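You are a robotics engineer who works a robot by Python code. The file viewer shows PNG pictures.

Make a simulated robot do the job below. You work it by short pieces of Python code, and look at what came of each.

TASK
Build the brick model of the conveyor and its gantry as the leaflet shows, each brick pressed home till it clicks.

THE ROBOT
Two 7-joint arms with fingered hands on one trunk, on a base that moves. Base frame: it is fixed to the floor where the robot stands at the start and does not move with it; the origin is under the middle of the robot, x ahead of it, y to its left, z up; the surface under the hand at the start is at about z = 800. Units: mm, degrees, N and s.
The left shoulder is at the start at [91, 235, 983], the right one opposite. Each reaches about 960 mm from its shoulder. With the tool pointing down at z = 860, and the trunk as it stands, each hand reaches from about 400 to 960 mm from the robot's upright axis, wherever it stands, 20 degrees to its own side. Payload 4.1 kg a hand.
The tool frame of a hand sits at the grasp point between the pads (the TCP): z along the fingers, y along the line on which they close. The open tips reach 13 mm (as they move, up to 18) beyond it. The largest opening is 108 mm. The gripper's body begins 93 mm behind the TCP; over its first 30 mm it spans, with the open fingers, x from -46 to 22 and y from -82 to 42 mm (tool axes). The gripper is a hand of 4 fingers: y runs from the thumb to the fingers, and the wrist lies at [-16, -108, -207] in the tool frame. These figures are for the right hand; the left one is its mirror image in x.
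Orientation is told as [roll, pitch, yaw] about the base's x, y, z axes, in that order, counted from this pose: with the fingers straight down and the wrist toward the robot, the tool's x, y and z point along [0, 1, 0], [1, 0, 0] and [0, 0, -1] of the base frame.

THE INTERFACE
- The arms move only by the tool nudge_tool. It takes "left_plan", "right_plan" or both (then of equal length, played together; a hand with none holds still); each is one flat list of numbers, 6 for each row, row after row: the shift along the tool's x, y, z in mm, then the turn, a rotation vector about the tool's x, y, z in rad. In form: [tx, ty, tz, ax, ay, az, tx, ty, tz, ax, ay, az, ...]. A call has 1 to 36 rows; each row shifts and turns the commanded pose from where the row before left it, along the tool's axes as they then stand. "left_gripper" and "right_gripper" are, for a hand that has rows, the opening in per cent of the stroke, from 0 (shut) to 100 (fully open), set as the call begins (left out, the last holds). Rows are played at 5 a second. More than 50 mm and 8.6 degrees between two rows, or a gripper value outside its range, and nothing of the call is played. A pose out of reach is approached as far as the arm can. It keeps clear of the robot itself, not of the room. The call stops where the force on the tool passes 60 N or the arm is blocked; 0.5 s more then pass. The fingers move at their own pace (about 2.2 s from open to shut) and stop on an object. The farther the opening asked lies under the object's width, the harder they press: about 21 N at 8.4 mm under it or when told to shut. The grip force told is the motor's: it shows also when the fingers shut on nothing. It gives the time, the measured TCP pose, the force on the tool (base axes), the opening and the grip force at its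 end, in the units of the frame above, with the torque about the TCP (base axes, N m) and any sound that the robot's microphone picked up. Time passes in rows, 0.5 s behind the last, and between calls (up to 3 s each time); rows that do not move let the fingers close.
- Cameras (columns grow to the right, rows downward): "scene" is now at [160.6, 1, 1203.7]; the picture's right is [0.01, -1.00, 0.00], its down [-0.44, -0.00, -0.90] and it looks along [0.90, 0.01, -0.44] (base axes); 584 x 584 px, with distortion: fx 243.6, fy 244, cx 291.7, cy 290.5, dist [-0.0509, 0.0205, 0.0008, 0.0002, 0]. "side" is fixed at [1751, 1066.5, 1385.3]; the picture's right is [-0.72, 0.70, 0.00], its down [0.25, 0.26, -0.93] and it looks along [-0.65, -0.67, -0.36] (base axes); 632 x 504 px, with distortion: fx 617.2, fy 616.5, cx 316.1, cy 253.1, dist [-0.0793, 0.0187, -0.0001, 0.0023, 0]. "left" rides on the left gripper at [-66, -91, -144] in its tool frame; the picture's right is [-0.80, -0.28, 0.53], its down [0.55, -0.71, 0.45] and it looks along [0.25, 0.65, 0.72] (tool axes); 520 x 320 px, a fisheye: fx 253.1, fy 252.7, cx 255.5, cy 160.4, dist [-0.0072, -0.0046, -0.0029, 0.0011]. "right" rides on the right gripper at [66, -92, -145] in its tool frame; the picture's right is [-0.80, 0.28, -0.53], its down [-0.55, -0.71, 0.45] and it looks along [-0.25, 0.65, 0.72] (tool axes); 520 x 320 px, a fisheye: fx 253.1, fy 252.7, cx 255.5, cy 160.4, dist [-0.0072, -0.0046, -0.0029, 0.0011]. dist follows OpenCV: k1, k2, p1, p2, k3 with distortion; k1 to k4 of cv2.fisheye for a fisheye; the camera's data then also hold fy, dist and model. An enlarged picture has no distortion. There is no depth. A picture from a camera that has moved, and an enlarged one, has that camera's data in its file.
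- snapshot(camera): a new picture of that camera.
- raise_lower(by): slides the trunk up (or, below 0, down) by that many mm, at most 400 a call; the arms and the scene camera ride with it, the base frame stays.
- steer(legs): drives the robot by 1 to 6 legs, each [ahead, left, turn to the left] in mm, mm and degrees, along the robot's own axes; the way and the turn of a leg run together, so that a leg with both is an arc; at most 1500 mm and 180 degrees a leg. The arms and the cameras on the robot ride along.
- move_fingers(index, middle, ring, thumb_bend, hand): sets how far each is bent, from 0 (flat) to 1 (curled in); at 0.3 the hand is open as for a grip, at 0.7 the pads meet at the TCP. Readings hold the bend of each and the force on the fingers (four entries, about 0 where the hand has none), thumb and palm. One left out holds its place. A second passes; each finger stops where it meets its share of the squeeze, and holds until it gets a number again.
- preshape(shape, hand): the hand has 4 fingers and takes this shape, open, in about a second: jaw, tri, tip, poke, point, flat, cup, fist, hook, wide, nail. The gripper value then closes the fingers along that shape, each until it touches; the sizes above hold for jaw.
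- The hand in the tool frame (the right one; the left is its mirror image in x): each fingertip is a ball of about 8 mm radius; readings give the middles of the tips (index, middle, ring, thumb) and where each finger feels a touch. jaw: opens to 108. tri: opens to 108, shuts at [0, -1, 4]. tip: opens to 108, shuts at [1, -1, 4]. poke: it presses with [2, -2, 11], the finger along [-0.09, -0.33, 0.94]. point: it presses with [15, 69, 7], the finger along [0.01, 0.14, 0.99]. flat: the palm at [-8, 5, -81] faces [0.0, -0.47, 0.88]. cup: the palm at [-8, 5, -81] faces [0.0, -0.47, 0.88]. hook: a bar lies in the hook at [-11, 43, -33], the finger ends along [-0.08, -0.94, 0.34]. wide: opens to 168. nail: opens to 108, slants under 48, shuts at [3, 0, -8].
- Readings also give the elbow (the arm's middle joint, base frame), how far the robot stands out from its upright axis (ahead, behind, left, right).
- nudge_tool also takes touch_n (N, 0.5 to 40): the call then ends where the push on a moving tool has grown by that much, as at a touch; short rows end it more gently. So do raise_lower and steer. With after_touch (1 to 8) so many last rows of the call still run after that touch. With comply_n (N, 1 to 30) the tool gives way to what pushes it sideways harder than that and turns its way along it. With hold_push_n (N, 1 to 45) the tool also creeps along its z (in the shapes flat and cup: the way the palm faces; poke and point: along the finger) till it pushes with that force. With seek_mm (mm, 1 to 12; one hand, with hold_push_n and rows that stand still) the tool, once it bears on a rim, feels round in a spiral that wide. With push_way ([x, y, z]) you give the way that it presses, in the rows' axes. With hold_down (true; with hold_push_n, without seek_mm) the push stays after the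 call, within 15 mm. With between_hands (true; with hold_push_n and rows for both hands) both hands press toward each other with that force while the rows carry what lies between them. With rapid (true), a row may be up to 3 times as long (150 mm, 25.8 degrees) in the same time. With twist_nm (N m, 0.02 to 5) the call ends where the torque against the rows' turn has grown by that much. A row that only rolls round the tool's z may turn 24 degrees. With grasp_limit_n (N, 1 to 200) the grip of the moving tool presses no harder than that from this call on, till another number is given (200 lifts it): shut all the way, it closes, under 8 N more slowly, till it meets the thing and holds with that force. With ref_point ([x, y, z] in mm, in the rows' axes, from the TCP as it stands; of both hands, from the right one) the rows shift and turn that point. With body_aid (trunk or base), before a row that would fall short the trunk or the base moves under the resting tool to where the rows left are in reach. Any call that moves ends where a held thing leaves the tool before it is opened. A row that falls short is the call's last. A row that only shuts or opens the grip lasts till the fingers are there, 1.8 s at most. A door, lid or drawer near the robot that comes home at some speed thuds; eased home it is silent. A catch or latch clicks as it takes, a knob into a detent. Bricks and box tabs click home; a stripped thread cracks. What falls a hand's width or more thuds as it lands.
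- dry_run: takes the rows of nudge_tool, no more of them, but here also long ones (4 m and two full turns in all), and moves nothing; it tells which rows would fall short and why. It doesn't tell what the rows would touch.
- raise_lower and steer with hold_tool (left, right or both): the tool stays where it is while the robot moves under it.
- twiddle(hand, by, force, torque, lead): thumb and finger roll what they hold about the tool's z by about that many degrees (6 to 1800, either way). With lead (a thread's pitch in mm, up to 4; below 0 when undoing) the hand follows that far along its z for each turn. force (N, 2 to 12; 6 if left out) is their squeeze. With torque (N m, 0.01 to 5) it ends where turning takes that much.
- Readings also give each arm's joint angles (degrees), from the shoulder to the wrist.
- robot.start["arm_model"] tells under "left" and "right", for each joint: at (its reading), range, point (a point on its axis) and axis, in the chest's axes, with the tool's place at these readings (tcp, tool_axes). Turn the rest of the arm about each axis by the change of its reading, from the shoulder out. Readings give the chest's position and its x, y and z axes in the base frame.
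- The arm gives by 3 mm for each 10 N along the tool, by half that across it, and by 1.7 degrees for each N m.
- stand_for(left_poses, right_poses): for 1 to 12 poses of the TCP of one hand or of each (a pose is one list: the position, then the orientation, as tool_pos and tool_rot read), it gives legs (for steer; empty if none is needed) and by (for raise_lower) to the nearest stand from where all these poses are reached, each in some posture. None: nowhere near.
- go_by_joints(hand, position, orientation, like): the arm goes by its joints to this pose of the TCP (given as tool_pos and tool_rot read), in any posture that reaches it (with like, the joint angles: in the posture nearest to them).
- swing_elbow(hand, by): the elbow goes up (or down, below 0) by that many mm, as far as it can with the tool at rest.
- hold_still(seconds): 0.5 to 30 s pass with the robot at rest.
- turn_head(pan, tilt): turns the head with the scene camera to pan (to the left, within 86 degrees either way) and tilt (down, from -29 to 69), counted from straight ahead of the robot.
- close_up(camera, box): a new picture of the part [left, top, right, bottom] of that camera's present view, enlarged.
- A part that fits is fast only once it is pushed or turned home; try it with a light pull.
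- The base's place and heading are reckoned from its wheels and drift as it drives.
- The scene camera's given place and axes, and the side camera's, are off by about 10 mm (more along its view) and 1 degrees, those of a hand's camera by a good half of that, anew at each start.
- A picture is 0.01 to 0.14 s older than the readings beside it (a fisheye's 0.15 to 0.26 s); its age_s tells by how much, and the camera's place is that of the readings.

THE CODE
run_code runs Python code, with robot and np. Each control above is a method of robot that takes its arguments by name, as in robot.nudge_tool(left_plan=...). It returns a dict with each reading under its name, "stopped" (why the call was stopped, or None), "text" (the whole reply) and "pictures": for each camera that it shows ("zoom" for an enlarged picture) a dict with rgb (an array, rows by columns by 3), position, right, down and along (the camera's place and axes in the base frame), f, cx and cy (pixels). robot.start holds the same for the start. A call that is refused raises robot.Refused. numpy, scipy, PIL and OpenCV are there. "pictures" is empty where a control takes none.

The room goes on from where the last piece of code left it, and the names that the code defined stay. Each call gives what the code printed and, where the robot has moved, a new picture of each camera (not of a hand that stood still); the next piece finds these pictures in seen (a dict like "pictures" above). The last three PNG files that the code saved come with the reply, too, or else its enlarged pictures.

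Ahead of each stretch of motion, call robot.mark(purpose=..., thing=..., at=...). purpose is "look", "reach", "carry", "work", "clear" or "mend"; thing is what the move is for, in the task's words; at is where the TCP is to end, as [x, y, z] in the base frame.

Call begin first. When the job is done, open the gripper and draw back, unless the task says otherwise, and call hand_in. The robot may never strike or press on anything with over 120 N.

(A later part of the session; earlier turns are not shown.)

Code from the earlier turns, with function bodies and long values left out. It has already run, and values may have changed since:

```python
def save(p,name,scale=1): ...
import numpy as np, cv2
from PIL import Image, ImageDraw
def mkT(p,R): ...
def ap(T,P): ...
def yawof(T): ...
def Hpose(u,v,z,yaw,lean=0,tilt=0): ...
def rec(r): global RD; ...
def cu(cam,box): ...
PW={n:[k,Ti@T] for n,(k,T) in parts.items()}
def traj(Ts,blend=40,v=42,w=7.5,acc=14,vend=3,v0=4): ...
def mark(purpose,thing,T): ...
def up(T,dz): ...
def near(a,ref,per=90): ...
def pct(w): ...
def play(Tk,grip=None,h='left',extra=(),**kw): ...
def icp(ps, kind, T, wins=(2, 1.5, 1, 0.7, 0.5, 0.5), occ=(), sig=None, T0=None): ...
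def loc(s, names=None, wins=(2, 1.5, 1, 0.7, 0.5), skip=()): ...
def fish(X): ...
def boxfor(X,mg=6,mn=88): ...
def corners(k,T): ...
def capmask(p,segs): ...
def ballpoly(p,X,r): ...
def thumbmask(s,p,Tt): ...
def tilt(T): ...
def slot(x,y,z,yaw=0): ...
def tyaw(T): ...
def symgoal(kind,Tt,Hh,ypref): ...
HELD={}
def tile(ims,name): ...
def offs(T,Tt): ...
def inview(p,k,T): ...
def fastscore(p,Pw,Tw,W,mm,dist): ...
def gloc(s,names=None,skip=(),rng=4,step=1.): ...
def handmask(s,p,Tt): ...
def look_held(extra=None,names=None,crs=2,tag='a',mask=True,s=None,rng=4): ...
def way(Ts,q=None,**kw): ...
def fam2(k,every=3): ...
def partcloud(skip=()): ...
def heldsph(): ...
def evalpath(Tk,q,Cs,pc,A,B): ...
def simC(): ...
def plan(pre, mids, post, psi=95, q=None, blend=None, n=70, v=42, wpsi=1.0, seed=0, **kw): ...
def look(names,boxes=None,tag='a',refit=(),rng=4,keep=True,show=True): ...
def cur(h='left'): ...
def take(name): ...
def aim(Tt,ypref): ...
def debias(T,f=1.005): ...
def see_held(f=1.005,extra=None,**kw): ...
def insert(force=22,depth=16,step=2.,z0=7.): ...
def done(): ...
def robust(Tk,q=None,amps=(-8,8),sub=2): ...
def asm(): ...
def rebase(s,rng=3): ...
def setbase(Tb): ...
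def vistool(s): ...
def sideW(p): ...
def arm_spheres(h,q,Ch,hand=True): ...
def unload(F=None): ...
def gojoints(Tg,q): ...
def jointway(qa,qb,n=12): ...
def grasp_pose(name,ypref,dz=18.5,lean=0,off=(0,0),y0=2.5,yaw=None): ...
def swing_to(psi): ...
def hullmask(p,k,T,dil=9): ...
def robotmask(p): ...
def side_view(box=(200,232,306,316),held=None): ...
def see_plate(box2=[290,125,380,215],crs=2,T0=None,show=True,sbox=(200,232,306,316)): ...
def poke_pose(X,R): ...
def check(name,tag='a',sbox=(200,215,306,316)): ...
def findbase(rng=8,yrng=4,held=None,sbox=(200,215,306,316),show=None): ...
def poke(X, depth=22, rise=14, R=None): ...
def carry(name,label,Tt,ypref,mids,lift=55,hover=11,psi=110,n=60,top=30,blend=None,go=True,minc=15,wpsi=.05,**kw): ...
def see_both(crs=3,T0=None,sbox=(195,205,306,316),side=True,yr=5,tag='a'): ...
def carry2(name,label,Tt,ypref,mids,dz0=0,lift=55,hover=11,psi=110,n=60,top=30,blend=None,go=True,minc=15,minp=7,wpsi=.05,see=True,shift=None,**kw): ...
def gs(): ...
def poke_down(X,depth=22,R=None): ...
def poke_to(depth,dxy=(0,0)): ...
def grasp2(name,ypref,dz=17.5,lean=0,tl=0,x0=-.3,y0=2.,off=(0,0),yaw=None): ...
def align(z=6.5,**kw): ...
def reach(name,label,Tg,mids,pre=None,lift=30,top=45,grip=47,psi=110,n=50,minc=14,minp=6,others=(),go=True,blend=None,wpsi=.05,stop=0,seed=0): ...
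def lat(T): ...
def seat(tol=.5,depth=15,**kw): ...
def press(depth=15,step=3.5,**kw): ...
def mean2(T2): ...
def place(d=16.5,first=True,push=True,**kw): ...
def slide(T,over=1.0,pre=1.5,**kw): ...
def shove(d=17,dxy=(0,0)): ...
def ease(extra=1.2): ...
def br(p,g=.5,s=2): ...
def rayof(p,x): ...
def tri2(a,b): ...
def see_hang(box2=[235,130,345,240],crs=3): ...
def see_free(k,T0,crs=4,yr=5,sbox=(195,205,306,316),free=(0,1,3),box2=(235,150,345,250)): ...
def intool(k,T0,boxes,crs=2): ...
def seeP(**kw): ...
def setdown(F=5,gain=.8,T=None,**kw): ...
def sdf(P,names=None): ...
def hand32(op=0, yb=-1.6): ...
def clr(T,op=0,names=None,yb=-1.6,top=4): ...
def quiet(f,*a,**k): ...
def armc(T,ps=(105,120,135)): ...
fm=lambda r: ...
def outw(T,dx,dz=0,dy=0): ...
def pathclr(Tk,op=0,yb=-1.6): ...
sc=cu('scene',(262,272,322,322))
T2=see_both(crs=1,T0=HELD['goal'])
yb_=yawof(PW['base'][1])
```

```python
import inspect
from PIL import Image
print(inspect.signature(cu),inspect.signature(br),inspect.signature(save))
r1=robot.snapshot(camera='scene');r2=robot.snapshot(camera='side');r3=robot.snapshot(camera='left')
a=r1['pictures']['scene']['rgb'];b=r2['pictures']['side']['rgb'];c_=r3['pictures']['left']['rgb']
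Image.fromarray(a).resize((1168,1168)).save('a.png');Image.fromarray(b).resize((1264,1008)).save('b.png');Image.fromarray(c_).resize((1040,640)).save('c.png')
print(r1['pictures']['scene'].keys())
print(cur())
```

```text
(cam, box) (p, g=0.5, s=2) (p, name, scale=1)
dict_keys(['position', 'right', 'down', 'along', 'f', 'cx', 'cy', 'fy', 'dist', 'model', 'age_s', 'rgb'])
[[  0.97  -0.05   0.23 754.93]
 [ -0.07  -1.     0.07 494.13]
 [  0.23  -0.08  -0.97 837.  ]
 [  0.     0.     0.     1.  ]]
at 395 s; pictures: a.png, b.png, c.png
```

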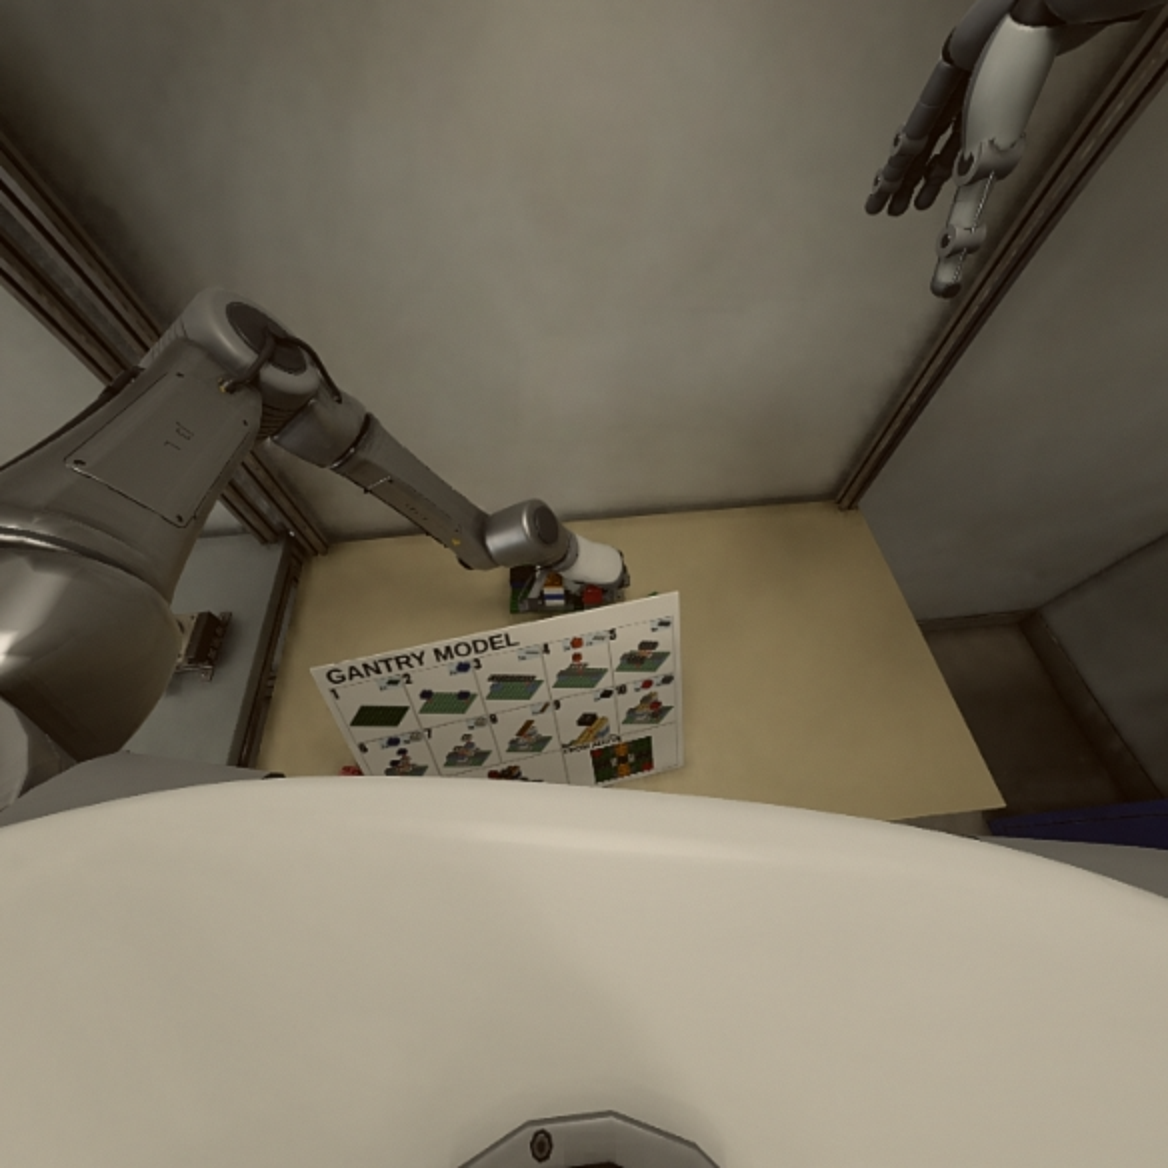

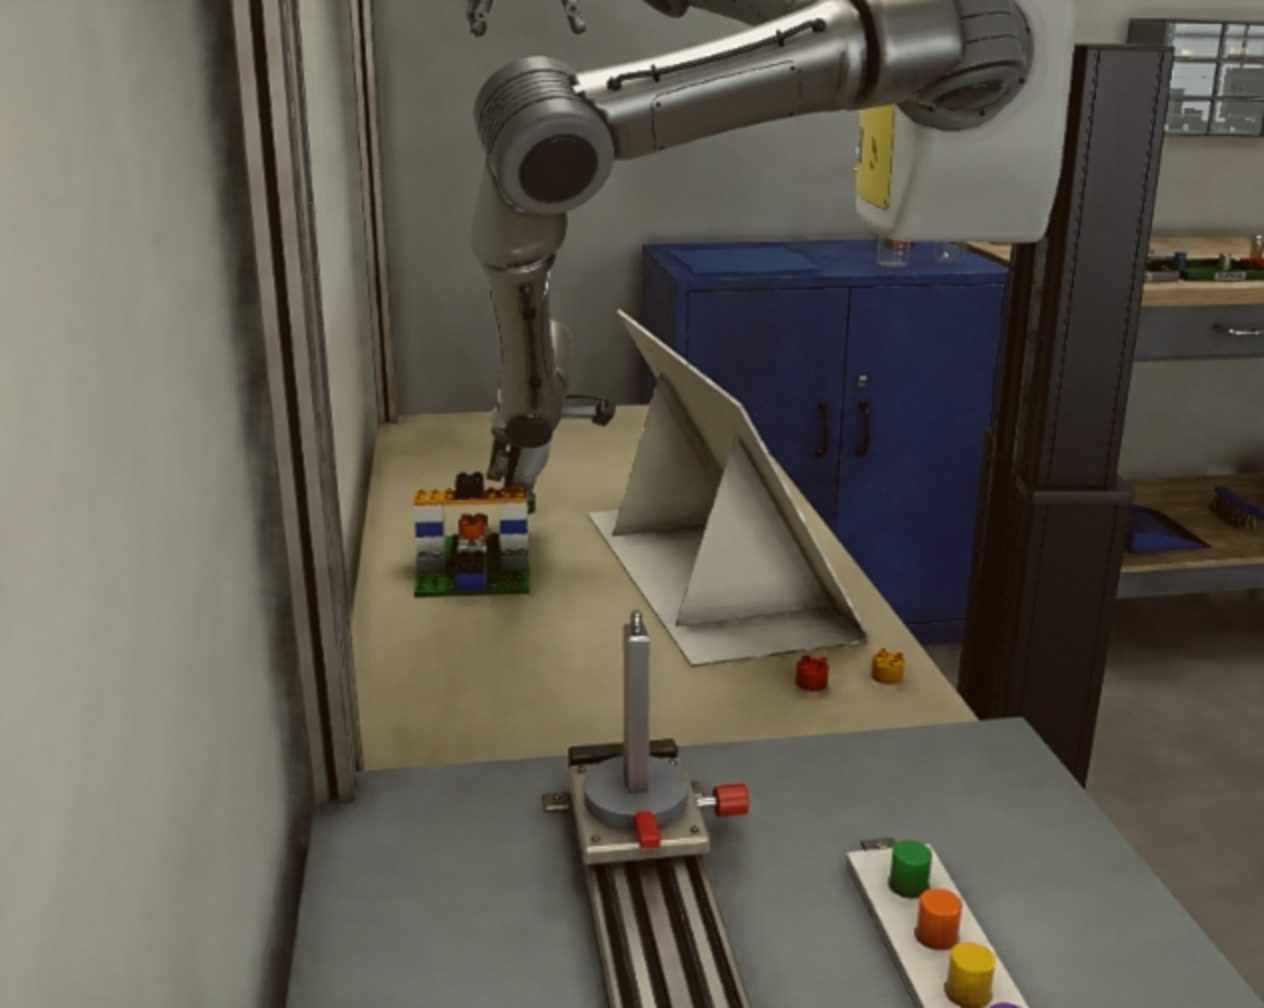

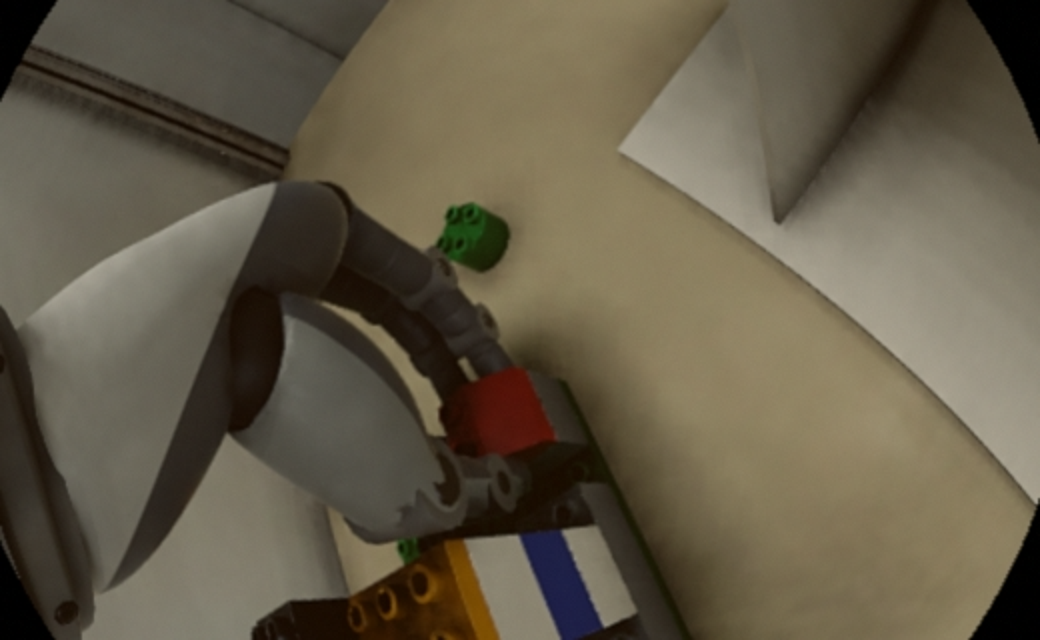

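```python
look(None,boxes=[boxfor(corners(*PW['green']))],refit=['green'],show=False)
print(PW['green'][1][:3,3],yawof(PW['green'][1]),yawof(PW['base'][1]))
S=slot(-64,48,6.4)
for py in (-30,-34,-38,-42,-46):
  for lean,tl in ((0,0),(0,5),(0,-5),(5,0),(-5,0)):
    c=ap(S,[0,0,0]);Tp=Hpose(c[0],c[1],S[2,3]+18-4,py,lean,tl)@mkT([-.3,2,-4],np.eye(3))
    print(py,lean,tl,clr(Tp,0,asm(),top=3),clr(Tp,3,asm(),top=1)[0],armc(Tp,(120,)))
```

```text
refit green [-0.01  0.  ] 0.1 [(0.48, 0.87)]
 loc (np.float64(0.53), [('green', 0.49, 0.87)]) vis-est [0.03 0.54 0.52] vis-read [ 2.23  2.84 -1.28]
[736.12 389.41 801.09] 127.09349225963193 -93.05657620459179
-30 0 0 ([('thumb1', 'blackP', np.float64(1.7)), ('thIP', 'blackP', np.float64(2.6)), ('fin1', 'base', np.float64(3.4))], np.float64(12.8)) [('thumb1', 'blackP', np.float64(-0.5))] [(137, 37, 165, 0.0)]
-30 0 5 ([('fin1', 'base', np.float64(1.7)), ('thumb1', 'blackP', np.float64(3.4)), ('fin1', 'greyL1', np.float64(3.9))], np.float64(10.9)) [('thumb1', 'blackP', np.float64(1.5))] [(139, 31, 166, 0.0)]
-30 0 -5 ([('thIP', 'blackP', np.float64(-0.6)), ('thumb1', 'blackP', np.float64(-0.1)), ('thumb1', 'base', np.float64(2.0))], np.float64(12.1)) [('thumb1', 'blackP', np.float64(-1.7))] [(134, 42, 166, 0.0)]
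-30 5 0 ([('thumb1', 'blackP', np.float64(1.2)), ('thIP', 'blackP', np.float64(1.6)), ('fin1', 'base', np.float64(2.6))], np.float64(12.0)) [('thumb1', 'blackP', np.float64(-1.0))] [(127, 40, 168, 0.0)]
-30 -5 0 ([('thumb1', 'blackP', np.float64(2.2)), ('thIP', 'blackP', np.float64(3.7)), ('thumb1', 'base', np.float64(3.7))], np.float64(12.0)) [('thumb1', 'blackP', np.float64(-0.0))] [(147, 34, 163, 0.0)]
-34 0 0 ([('thumb1', 'blackP', np.float64(2.6)), ('fin1', 'base', np.float64(2.9)), ('fin1', 'greyL1', np.float64(3.3))], np.float64(12.8)) [('thumb1', 'blackP', np.float64(0.5))] [(142, 36, 164, 0.0)]
-34 0 5 ([('fin1', 'base', np.float64(1.1)), ('fin1', 'greyL1', np.float64(2.4)), ('thumb1', 'blackP', np.float64(4.3))], np.float64(10.9)) [('fin1', 'base', np.float64(1.3))] [(144, 31, 165, 0.0)]
-34 0 -5 ([('thIP', 'blackP', np.float64(0.6)), ('thumb1', 'blackP', np.float64(0.7)), ('thumb1', 'base', np.float64(2.2))], np.float64(12.1)) [('thumb1', 'blackP', np.float64(-0.7))] [(141, 42, 165, 0.0)]
-34 5 0 ([('thumb1', 'blackP', np.float64(2.1)), ('fin1', 'base', np.float64(2.1)), ('thIP', 'blackP', np.float64(2.1))], np.float64(12.0)) [('thumb1', 'blackP', np.float64(-0.1))] [(131, 40, 166, 0.0)]
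-34 -5 0 ([('thumb1', 'blackP', np.float64(3.2)), ('fin1', 'base', np.float64(3.7)), ('thumb1', 'base', np.float64(3.9))], np.float64(12.0)) [('thumb1', 'blackP', np.float64(1.0))] [(153, 33, 160, 0.0)]
-38 0 0 ([('fin1', 'greyL1', np.float64(2.3)), ('fin1', 'base', np.float64(2.6)), ('thumb1', 'blackP', np.float64(3.6))], np.float64(12.8)) [('fin1', 'greyL1', np.float64(1.0))] [(148, 36, 164, 0.0)]
-38 0 5 ([('fin1', 'base', np.float64(0.8)), ('fin1', 'greyL1', np.float64(1.2)), ('fin2', 'greyL1', np.float64(4.0))], np.float64(10.9)) [('fin1', 'greyL1', np.float64(-0.1))] [(149, 31, 165, 0.0)]
-38 0 -5 ([('thumb1', 'blackP', np.float64(1.9)), ('thIP', 'blackP', np.float64(2.1)), ('thumb1', 'base', np.float64(2.6))], np.float64(12.1)) [('thumb1', 'blackP', np.float64(0.7))] [(148, 41, 162, 0.0)]
-38 5 0 ([('fin1', 'greyL1', np.float64(1.4)), ('fin1', 'base', np.float64(1.8)), ('thIP', 'blackP', np.float64(3.0))], np.float64(12.0)) [('fin1', 'greyL1', np.float64(-0.0))] [(136, 40, 165, 0.0)]
-38 -5 0 ([('fin1', 'greyL1', np.float64(3.2)), ('fin1', 'base', np.float64(3.5)), ('thumb1', 'base', np.float64(4.3))], np.float64(12.0)) [('fin1', 'greyL1', np.float64(1.7))] [(158, 32, 156, 0.0)]
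-42 0 0 ([('fin1', 'greyL1', np.float64(1.4)), ('fin1', 'base', np.float64(2.6)), ('thumb1', 'base', np.float64(4.6))], np.float64(12.8)) [('fin1', 'greyL1', np.float64(-0.1))] [(153, 36, 161, 0.0)]
-42 0 5 ([('fin1', 'greyL1', np.float64(0.2)), ('fin1', 'base', np.float64(0.7)), ('fin2', 'greyL1', np.float64(3.1))], np.float64(10.9)) [('fin1', 'greyL1', np.float64(-1.5))] [(151, 32, 164, 0.0)]
-42 0 -5 ([('fin1', 'greyL1', np.float64(2.5)), ('thumb1', 'base', np.float64(3.0)), ('thIP', 'blackP', np.float64(3.2))], np.float64(12.1)) [('fin1', 'greyL1', np.float64(0.8))] [(152, 41, 157, 0.0)]
-42 5 0 ([('fin1', 'greyL1', np.float64(0.5)), ('fin1', 'base', np.float64(1.8)), ('fin2', 'greyL1', np.float64(3.7))], np.float64(12.0)) [('fin1', 'greyL1', np.float64(-1.1))] [(141, 41, 165, 0.0)]
-42 -5 0 ([('fin1', 'greyL1', np.float64(2.3)), ('fin1', 'base', np.float64(3.4)), ('thumb1', 'base', np.float64(4.6))], np.float64(12.0)) [('fin1', 'greyL1', np.float64(0.6))] [(162, 32, 151, 0.0)]
-46 0 0 ([('fin1', 'greyL1', np.float64(0.6)), ('fin1', 'base', np.float64(2.6)), ('fin2', 'greyL1', np.float64(4.1))], np.float64(12.8)) [('fin1', 'greyL1', np.float64(-1.0))] [(157, 37, 158, 0.0)]
-46 0 5 ([('fin1', 'greyL1', np.float64(-0.7)), ('fin1', 'base', np.float64(0.7)), ('fin2', 'greyL1', np.float64(2.1))], np.float64(10.9)) [('fin1', 'greyL1', np.float64(-2.5))] [(154, 32, 164, 0.0)]
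-46 0 -5 ([('fin1', 'greyL1', np.float64(1.8)), ('thumb1', 'base', np.float64(2.9)), ('thIP', 'blackP', np.float64(4.2))], np.float64(12.1)) [('fin1', 'greyL1', np.float64(-0.1))] [(155, 41, 152, 0.0)]
-46 5 0 ([('fin1', 'greyL1', np.float64(-0.3)), ('fin1', 'base', np.float64(1.8)), ('fin3', 'blue1', np.float64(2.2))], np.float64(12.0)) [('fin1', 'greyL1', np.float64(-2.0))] [(148, 41, 164, 0.0)]
-46 -5 0 ([('fin1', 'greyL1', np.float64(1.6)), ('thumb1', 'base', np.float64(4.5)), ('fin1', 'base', np.float64(5.5))], np.float64(12.0)) [('fin1', 'greyL1', np.float64(-0.3))] [(165, 32, 147, 0.0)]
at 395 s; pictures: 737_zoom.png
```

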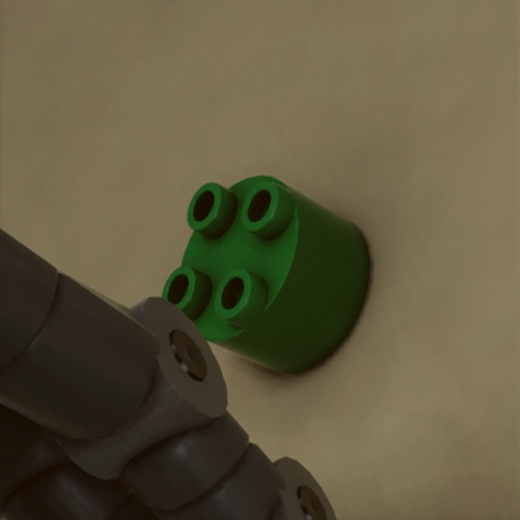

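```python
yw=127.09-37+93.06-270
Tg=grasp2('green',yw,dz=17.8,lean=-5,yaw=yw);print(armc(Tg),armc(up(Tg,45)))
c=cur()
print(RD['left_fingertips'],RD.get('left_gripper'),[k for k in RD])
rel_=[c,outw(c,.8,3),outw(c,1.3,9),outw(c,2,16),outw(c,4,27),outw(c,12,38)]
for op in (0,2,3,7):
    print(op,[clr(T,op,asm(),top=2)[0] for T in rel_])
print(asm())
```

```text
grasp green yaw -86.8 width 44 [736.28 387.42 818.9 ] z axis [-0.09 -0.   -1.  ]
[(72, 118, 246, 0.0), (72, 150, 246, 0.0), (72, 150, 246, 0.0)] [(62, 102, 229, 0.0), (62, 147, 234, 0.0), (62, 147, 234, 0.0)]
[[-8.8, 20.1, 3.2], [9.4, 19.1, 3.7], [26.8, -5.3, -71.6], [1.2, -23.3, 2.7]] None ['stopped', 'text', 'clock', 'left_tool_pos', 'left_tool_rot', 'left_wrist_force', 'left_ft_torque', 'left_grip_width', 'left_finger_force', 'left_shape', 'left_bend', 'left_finger forces', 'left_fingertips', 'left_touch', 'left_joint angles', 'left_elbow', 'right_tool_pos', 'right_tool_rot', 'right_wrist_force', 'right_ft_torque', 'right_grip_width', 'right_finger_force', 'right_shape', 'right_bend', 'right_finger forces', 'right_fingertips', 'right_joint angles', 'right_elbow', "left joints allow a turn about the tool's z of", 'trunk travel left (down, up)', 'robot x, y, heading', 'stands out', 'chest position', 'chest axes', 'head pan, tilt', 'pictures']
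0 [[('fin1', 'slope', np.float64(-2.9)), ('thumb1', 'slope', np.float64(-2.3))], [('thumb1', 'slope', np.float64(-3.1)), ('fin1', 'slope', np.float64(-2.1))], [('thumb1', 'slope', np.float64(-3.6)), ('fin1', 'slope', np.float64(-1.6))], [('fin1', 'slope', np.float64(-0.9)), ('thumb1', 'slope', np.float64(0.3))], [('fin1', 'slope', np.float64(6.7)), ('thumb1', 'slope', np.float64(7.5))], [('thumb1', 'slope', np.float64(17.5)), ('fin1', 'slope', np.float64(20.3))]]
2 [[('fin1', 'slope', np.float64(-1.0)), ('thumb1', 'slope', np.float64(-0.3))], [('thumb1', 'slope', np.float64(-1.1)), ('fin1', 'slope', np.float64(-0.2))], [('thumb1', 'slope', np.float64(-1.6)), ('fin1', 'slope', np.float64(0.3))], [('fin1', 'slope', np.float64(1.0)), ('thumb1', 'slope', np.float64(1.7))], [('fin1', 'slope', np.float64(7.9)), ('thumb1', 'slope', np.float64(8.4))], [('thumb1', 'slope', np.float64(17.7)), ('thIP', 'yellowP', np.float64(21.1))]]
3 [[('fin1', 'slope', np.float64(0.0)), ('thMP', 'yellowP', np.float64(0.3))], [('thumb1', 'slope', np.float64(-0.1)), ('fin1', 'slope', np.float64(0.8))], [('thumb1', 'slope', np.float64(-0.6)), ('fin1', 'slope', np.float64(1.3))], [('fin1', 'slope', np.float64(2.0)), ('thumb1', 'slope', np.float64(2.3))], [('fin1', 'slope', np.float64(8.5)), ('thumb1', 'slope', np.float64(8.9))], [('thumb1', 'slope', np.float64(17.8)), ('thIP', 'yellowP', np.float64(20.4))]]
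7 [[('thMP', 'yellowP', np.float64(-1.2)), ('thumb3', 'yellowP', np.float64(0.1))], [('thMP', 'yellowP', np.float64(0.8)), ('thumb2', 'yellowP', np.float64(1.4))], [('thumb2', 'yellowP', np.float64(3.0)), ('thumb1', 'slope', np.float64(3.4))], [('thumb2', 'yellowP', np.float64(4.7)), ('thumb1', 'slope', np.float64(5.4))], [('thIP', 'yellowP', np.float64(8.4)), ('thumb2', 'yellowP', np.float64(8.9))], [('thIP', 'yellowP', np.float64(17.7)), ('thumb1', 'slope', np.float64(18.5))]]
['base', 'blue2', 'blue4', 'blackP', 'whiteP', 'orange', 'greyL1', 'greyL2', 'white2', 'white4', 'blue1', 'blue3', 'white1', 'white3', 'yellowP', 'black', 'grey', 'slope']
at 395 s; pictures: none, as the robot has not moved
```

```python
c=cur();pre=[c,outw(c,.8,3),outw(c,1.3,9),outw(c,2,16),outw(c,4,27)]
TgG=Tg
Tk=traj([pre[-1],outw(c,14,48),up(TgG,62),up(TgG,20)],blend=[12,24],v0=11)
print(len(Tk));print([np.round(T[:3,3]).tolist() for T in Tk]);print(pathclr(pre+Tk,3));m=robust(pre+Tk)
```

```text
7
[[754.0, 482.0, 880.0], [750.0, 461.0, 885.0], [744.0, 427.0, 883.0], [739.0, 400.0, 880.0], [736.0, 388.0, 864.0], [736.0, 387.0, 847.0], [736.0, 387.0, 839.0]]
[(0, 1000), (0, 1000), (0, 1000), (0, 1000), (-1, 1000), (0, 1000), (2, 1000), (4, 1000), (8, 1000), (15, 1000), (22, 1000), (24, 1000), (26, 1000), (29, 1000), (38, 1000), (45, 1000), (44, 1000), (36, 1000), (30, 1000), (22, 1000), (14, 1000), (10, 1000), (7, 1000)]
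 robust (leaf,nb,wall,psi,J6) [(53, 184, 143, 116, 2), (53, 190, 139, 115, 5)]
at 395 s; pictures: none, as the robot has not moved
```

```python
mark('clear','slope brick',pre[-1])
r=play(pre+Tk+[Tk[-1]],grip=pct(38.5));print(r['left_fingertips'],r.get('left_touch'))
if r['stopped'] is None:
    look(None,boxes=[boxfor(corners(*PW['green']))],refit=['green'],show=False);print(' part in tool',(np.linalg.inv(cur())@PW['green'][1])[:3,3],'wanted',(np.linalg.inv(TgG)@PW['green'][1])[:3,3])
    check('slope',tag='c',sbox=(195,205,306,316))
```

```text
t 398.8 stop None | tcp [736.15 386.27 837.  ] rot [ -5.1   0.1 -86.9] F [-0.1, -0.2, 0.3] w 38.4 gf 0.0 | q [  74.4   21.7 -123.2   77.8   -2.9    3.    90.7] psi 116 chest z 1369.5
[[-8.5, 25.2, 4.3], [9.0, 26.6, 4.5], [27.3, -8.0, -60.4], [1.9, -28.6, 2.9]] None
  refit green [-0.   -0.01] -0.01 [(0.59, 0.91)]
 loc (np.float64(0.52), [('green', 0.61, 0.92)]) vis-est [ 0.52  1.07 -0.67] vis-read [0.65 2.21 1.23]
 part in tool [ 2.63 -0.87 37.06] wanted [ 1.5  -1.99 17.75]
Traceback (most recent call last):
  File "code194", line 5, in <module>
    check('slope',tag='c',sbox=(195,205,306,316))
    ~~~~~^^^^^^^^^^^^^^^^^^^^^^^^^^^^^^^^^^^^^^^^
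  File "code68", line 6, in check
    k,T=PW[name];s=shot('left',[boxfor(corners(*PW['base'])),boxfor(corners(k,T))],keep=False);s['c']=cvec(np.linalg.inv(s['tool']@mount())@cur()@mount())*.5;Tv=vistool(s)
                   ~~~~^^^^^^^^^^^^^^^^^^^^^^^^^^^^^^^^^^^^^^^^^^^^^^^^^^^^^^^^^^^^^^^^^^^^^^^
  File "code20", line 2, in cu
    p=robot.close_up(camera=cam,box=[int(b) for b in box])['pictures']['zoom'];p['cam']=cam;return p
      ~~~~~~~~~~~~~~^^^^^^^^^^^^^^^^^^^^^^^^^^^^^^^^^^^^^^
Refused: 327 is not a number from 0 to 320
at 399 s; pictures: scene, left, side, 739_zoom.png
```

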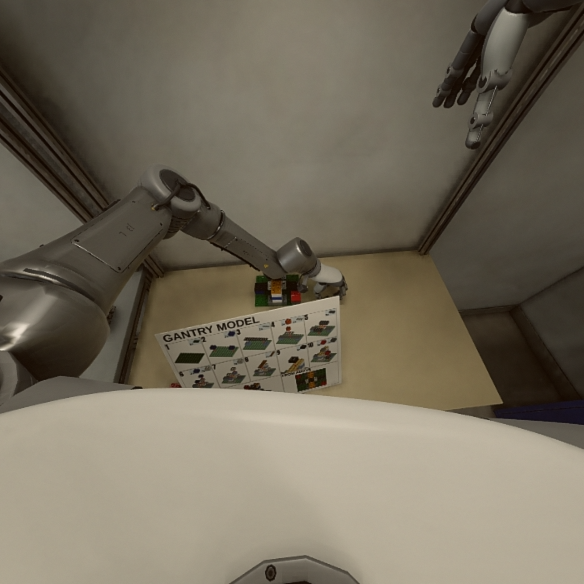

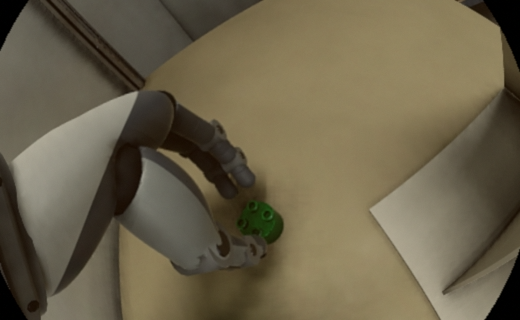

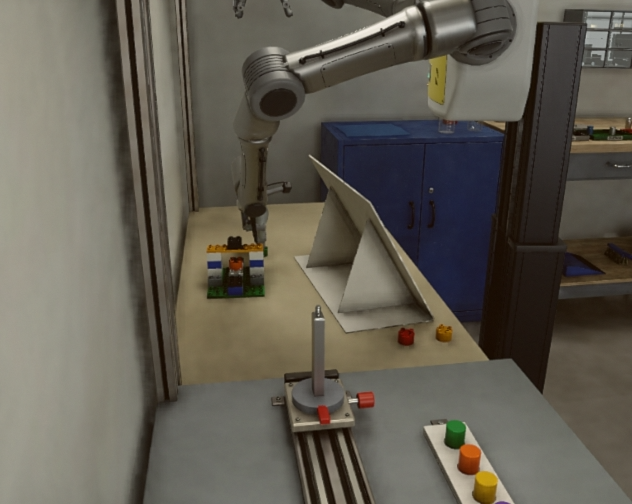

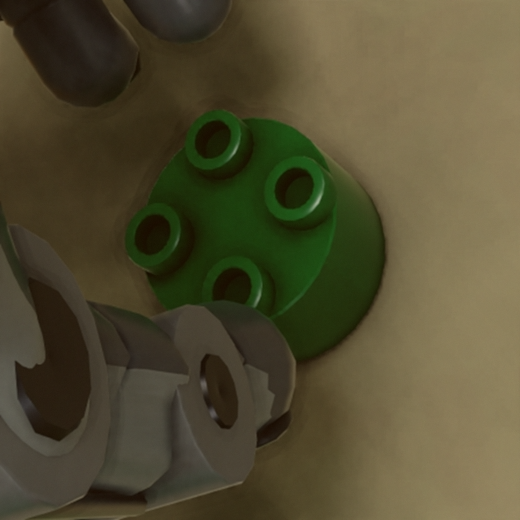

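```python
TgG=grasp2('green',yw,dz=17.8,lean=-5,yaw=yw)
mark('reach','green round brick',TgG)
r=play([up(TgG,12),up(TgG,4),TgG,TgG],grip=pct(43));print(r['left_fingertips'],r.get('left_touch'))
look(None,boxes=[boxfor(corners(*PW['green']))],refit=['green'],show=False);print(' part in tool',(np.linalg.inv(cur())@PW['green'][1])[:3,3],'wanted',(np.linalg.inv(TgG)@PW['green'][1])[:3,3])
print(findbase(sbox=(195,205,306,316)))
Tk=carry2('green','green round brick',slot(-64,48,6.4),-37,[[770,470,965,-72,0,0],[850,600,965,-45,-3,0]],lift=70,top=60,hover=9.5,go=False)
print([np.round(T[:3,3]).tolist() for T in Tk]);print(pathclr(Tk,0))
```

```text
grasp green yaw -86.8 width 44 [736.28 387.41 818.9 ] z axis [-0.09 -0.   -1.  ]
t 399.8 stop None | tcp [733.29 384.25 820.2 ] rot [ -5.    0.  -86.9] F [-0.8, 0.3, -0.1] w 42.4 gf 0.0 | q [  72.    20.4 -122.8   74.9   -2.8    3.5   89.3] psi 114 chest z 1369.5
[[-8.6, 28.7, 3.4], [9.2, 29.0, 3.6], [27.3, -8.0, -60.4], [2.3, -29.1, 3.3]] None
  refit green [ 0.   -0.01] 0.05 [(0.7, 0.95)]
 loc (np.float64(0.51), [('green', 0.69, 0.96)]) vis-est [-0.61 -1.03 -0.8 ] vis-read [ 2.38  2.13 -2.11]
 part in tool [ 2.08 -2.95 16.9 ] wanted [ 1.5  -1.99 17.75]
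 base shift [ 0.35  0.65 -0.  ] score 0.44
0.4442004195898143
 in tool [ 2.08 -2.95 16.9 ]
 place at [858.15 617.37 824.49] yaw -37.0
plan n 14 x [ 0.   0.  -0.1  0.   0.   0.   0.   0.   0.  -0.2 -0.3  0.1] clear {'leaf': 51, 'nb': 150, 'wall': 32, 'parts': 17} err 0.0 psi 116 J6max 4 dq 8 q [  63.   49. -114.   88.   -6.  -19.  110.]
 robust (leaf,nb,wall,psi,J6) [(51, 152, 32, 114, -19), (51, 149, 32, 118, -18)]
NOT RUN
[[736.0, 386.0, 829.0], [736.0, 386.0, 854.0], [738.0, 393.0, 890.0], [750.0, 421.0, 919.0], [764.0, 452.0, 943.0], [782.0, 487.0, 957.0], [802.0, 522.0, 963.0], [824.0, 558.0, 963.0], [842.0, 587.0, 954.0], [854.0, 609.0, 922.0], [858.0, 616.0, 886.0], [858.0, 617.0, 859.0], [858.0, 617.0, 842.0], [858.0, 617.0, 834.0]]
[(52, 71), (55, 71), (59, 71), (65, 69), (71, 70), (69, 66), (71, 66), (75, 68), (74, 73), (60, 58), (51, 46), (42, 35), (39, 33), (39, 32), (39, 31), (38, 27), (39, 25), (34, 21), (24, 28), (17, 28), (16, 32), (14, 28), (14, 20), (14, 17), (9, 14), (6, 11), (5, 8)]
at 400 s; pictures: scene, left, side, 742_zoom.png, 743_zoom.png
```

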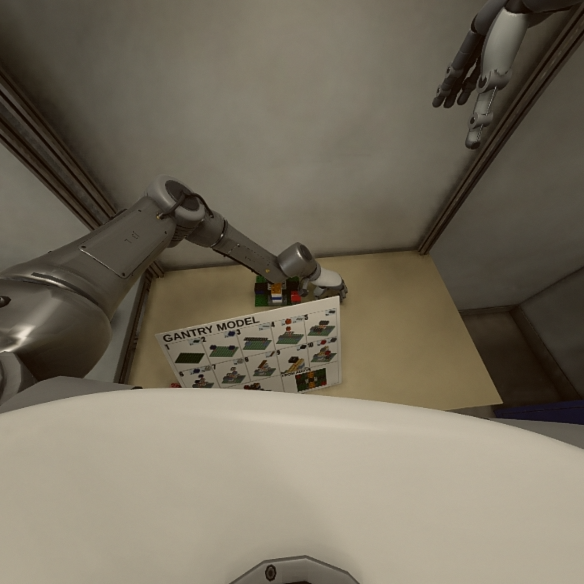

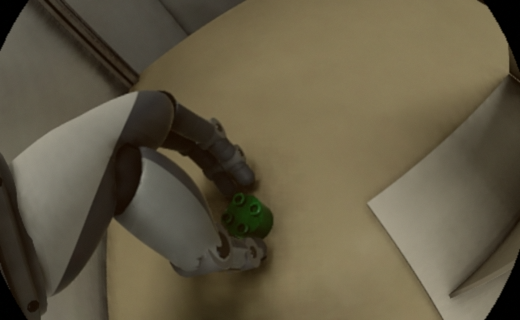

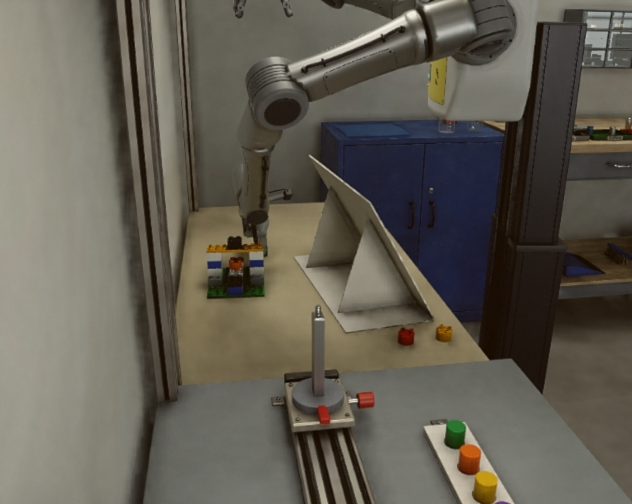

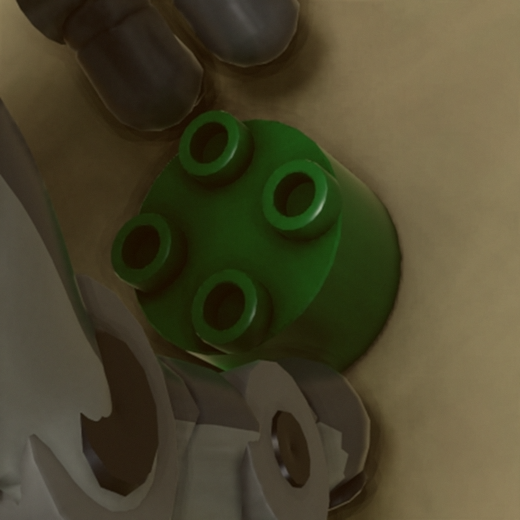

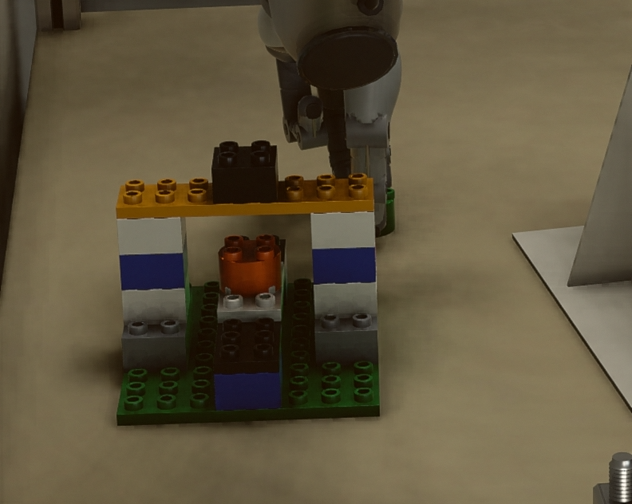

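```python
mark('reach','green round brick',cur())
r=play([cur()],grip=0);print(r['left_fingertips'],r['left_finger forces'],r.get('left_touch'))
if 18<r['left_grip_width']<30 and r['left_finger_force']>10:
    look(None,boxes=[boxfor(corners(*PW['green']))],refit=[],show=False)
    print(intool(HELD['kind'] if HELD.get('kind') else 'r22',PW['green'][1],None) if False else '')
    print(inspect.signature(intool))
```

```text
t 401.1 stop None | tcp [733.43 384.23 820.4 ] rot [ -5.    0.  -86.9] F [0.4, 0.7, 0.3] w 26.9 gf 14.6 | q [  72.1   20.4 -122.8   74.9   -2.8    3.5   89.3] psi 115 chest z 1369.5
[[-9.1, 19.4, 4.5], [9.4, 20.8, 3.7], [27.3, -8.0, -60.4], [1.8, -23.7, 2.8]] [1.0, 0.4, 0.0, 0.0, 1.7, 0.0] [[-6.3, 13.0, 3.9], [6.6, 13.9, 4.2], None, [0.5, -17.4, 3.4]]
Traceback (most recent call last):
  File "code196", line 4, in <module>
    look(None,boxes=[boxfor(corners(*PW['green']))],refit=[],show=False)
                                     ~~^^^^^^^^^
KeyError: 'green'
at 401 s; pictures: scene, left, side
```

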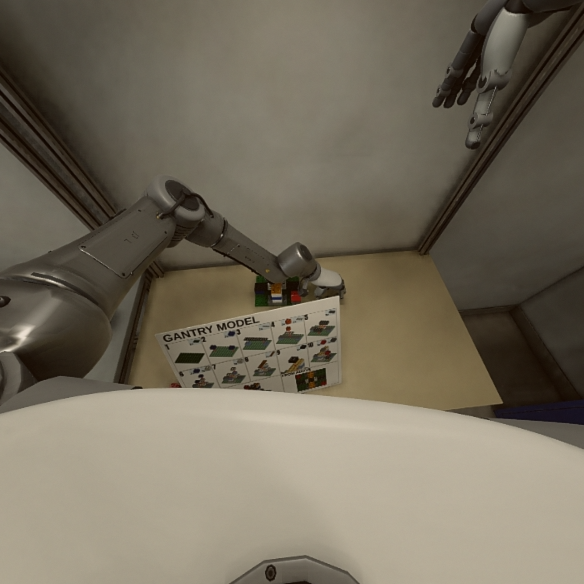

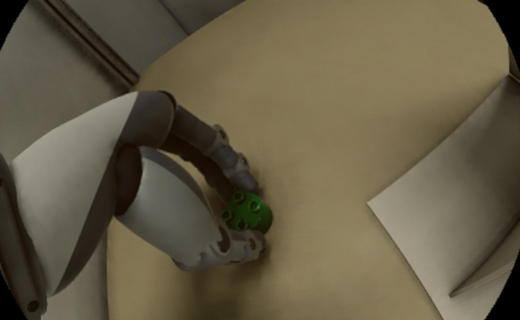

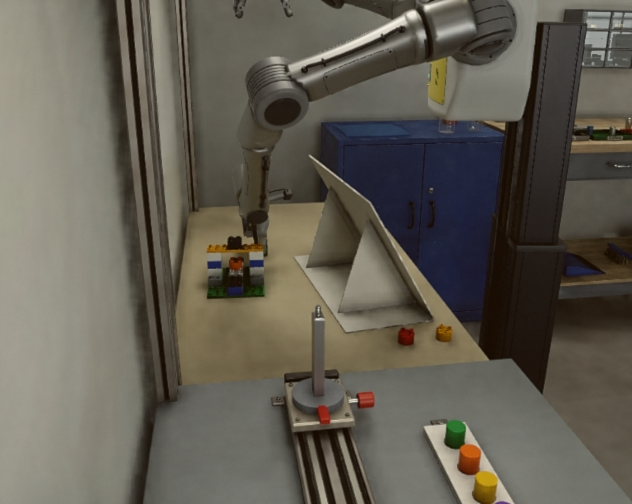

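```python
T2=carry2('green','green round brick',slot(-64,48,6.4),-37,[[770,470,965,-72,0,0],[850,600,965,-45,-3,0]],lift=70,top=60,hover=10.5)
print(lat(T2),lat(HELD['both']));print(HELD['H'][:3,3],clr(cur(),0,asm()))
```

```text
in tool [ 2.08 -2.95 16.9 ]
 place at [858.15 617.37 824.49] yaw -37.0
plan n 14 x [ 0.   0.  -0.1  0.   0.   0.   0.   0.   0.  -0.2 -0.3  0.1] clear {'leaf': 51, 'nb': 151, 'wall': 32, 'parts': 17} err 0.0 psi 116 J6max 4 dq 8 q [  63.   49. -115.   88.   -5.  -19.  110.]
 robust (leaf,nb,wall,psi,J6) [(51, 152, 32, 114, -19), (51, 149, 32, 118, -18)]
t 404.8 stop None | tcp [856.66 617.04 837.5 ] rot [ -4.8   0.1 -37.2] F [0.0, 0.1, -0.1] w 24.5 gf 15.2 | q [  63.7   48.5 -115.5   88.1   -7.2  -18.6  112.4] psi 117 chest z 1369.8
[8.5, 9.5, 0.0, 0.1, 16.6, 0.0] [[-6.9, 13.9, 3.2], [8.3, 15.2, 3.5], None, [0.9, -15.4, 2.5]]
 loc 0.48 [0.89, 0.86, 0.93, 0.69, 0.91, 0.69, 0.77, 0.55, 0.7, 0.75, 0.79, 0.76, 0.91, 0.94, 0.87, 0.83, 0.84, 0.82, 0.72] vis-est [0.79 0.92 1.37] vis-read [ 2.27  1.25 -1.14]
 hand 0.48 [(0.65, 0.91)] ('offset', array([-3.41,  1.23, 11.28]), 'rot', array([ 0.35, -1.42,  2.33]))
 side (np.float64(0.45), [('base', 0.41, 0.75), ('blue2', 0.57, 0.84), ('blue4', 0.51, 0.72), ('blackP', 0.52, 0.75), ('whiteP', 0.55, 0.69), ('orange', 0.58, 0.51), ('greyL2', 0.29, 0.78), ('white2', 0.37, 0.81), ('blue1', 0.42, 0.72), ('blue3', 0.2, 0.9), ('white3', 0.61, 0.85), ('yellowP', 0.25, 0.93), ('black', 0.41, 0.73), ('grey', 0.42, 0.92), ('slope', 0.25, 0.91)])
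 both [(0.66, 0.91), (0.79, 0.42)] ('offset', array([-3.21,  1.27, 11.61]), 'rot', array([ 0.47, -1.37,  2.28]))
 in tool [ 1.78  0.5  17.51]
[ 3.34 -1.41 11.28] [ 3.14 -1.44 11.61]
[ 1.78  0.5  17.51] ([('fin1', 'greyL1', np.float64(6.4)), ('thumb1', 'blackP', np.float64(8.6)), ('fin3', 'white1', np.float64(14.6)), ('fin2', 'white1', np.float64(14.6))], np.float64(22.8))
at 405 s; pictures: scene, left, side
```

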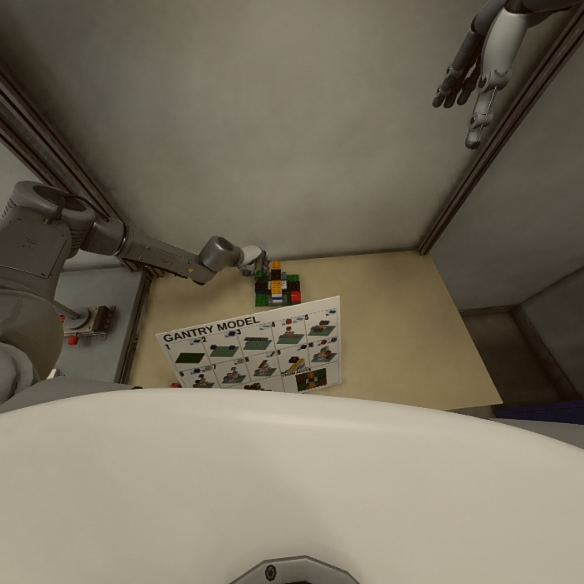

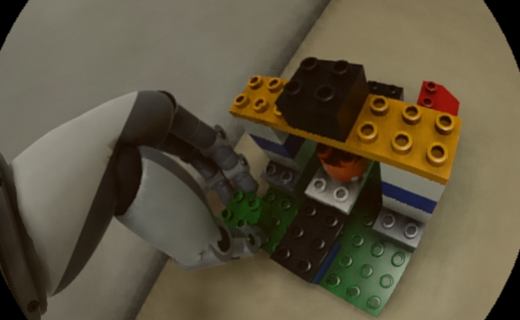

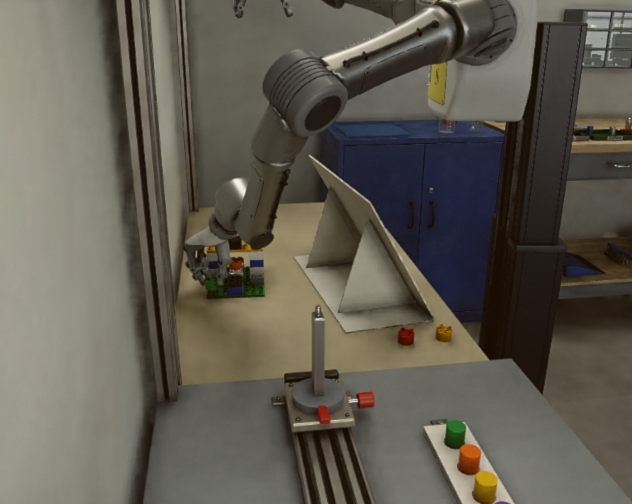

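```python
Tgo=HELD['goal']@np.linalg.inv(HELD['H'])
print(Tgo[:3,3],tyaw(Tgo),clr(Tgo,0,asm()),clr(up(Tgo,-3),0,asm()))
p=cu('left',[180,150,300,270]);Image.fromarray(br(p,.6,2) if isinstance(br(p,.6,2),np.ndarray) else np.array(br(p,.6,2))).save('a.png')
p=cu('side',[180,235,280,315]);Image.fromarray(np.array(br(p,.6,2))).save('b.png')
```

```text
[855.16 619.64 825.07] -39.54826076715696 ([('thumb1', 'blackP', np.float64(2.1)), ('fin1', 'base', np.float64(3.1)), ('thumb1', 'base', np.float64(3.4)), ('fin1', 'greyL1', np.float64(3.7))], np.float64(12.0)) ([('fin1', 'base', np.float64(0.1)), ('thumb1', 'base', np.float64(0.5)), ('thumb1', 'blackP', np.float64(1.8)), ('thIP', 'blackP', np.float64(2.2))], np.float64(9.0))
at 405 s; pictures: a.png, b.png
```

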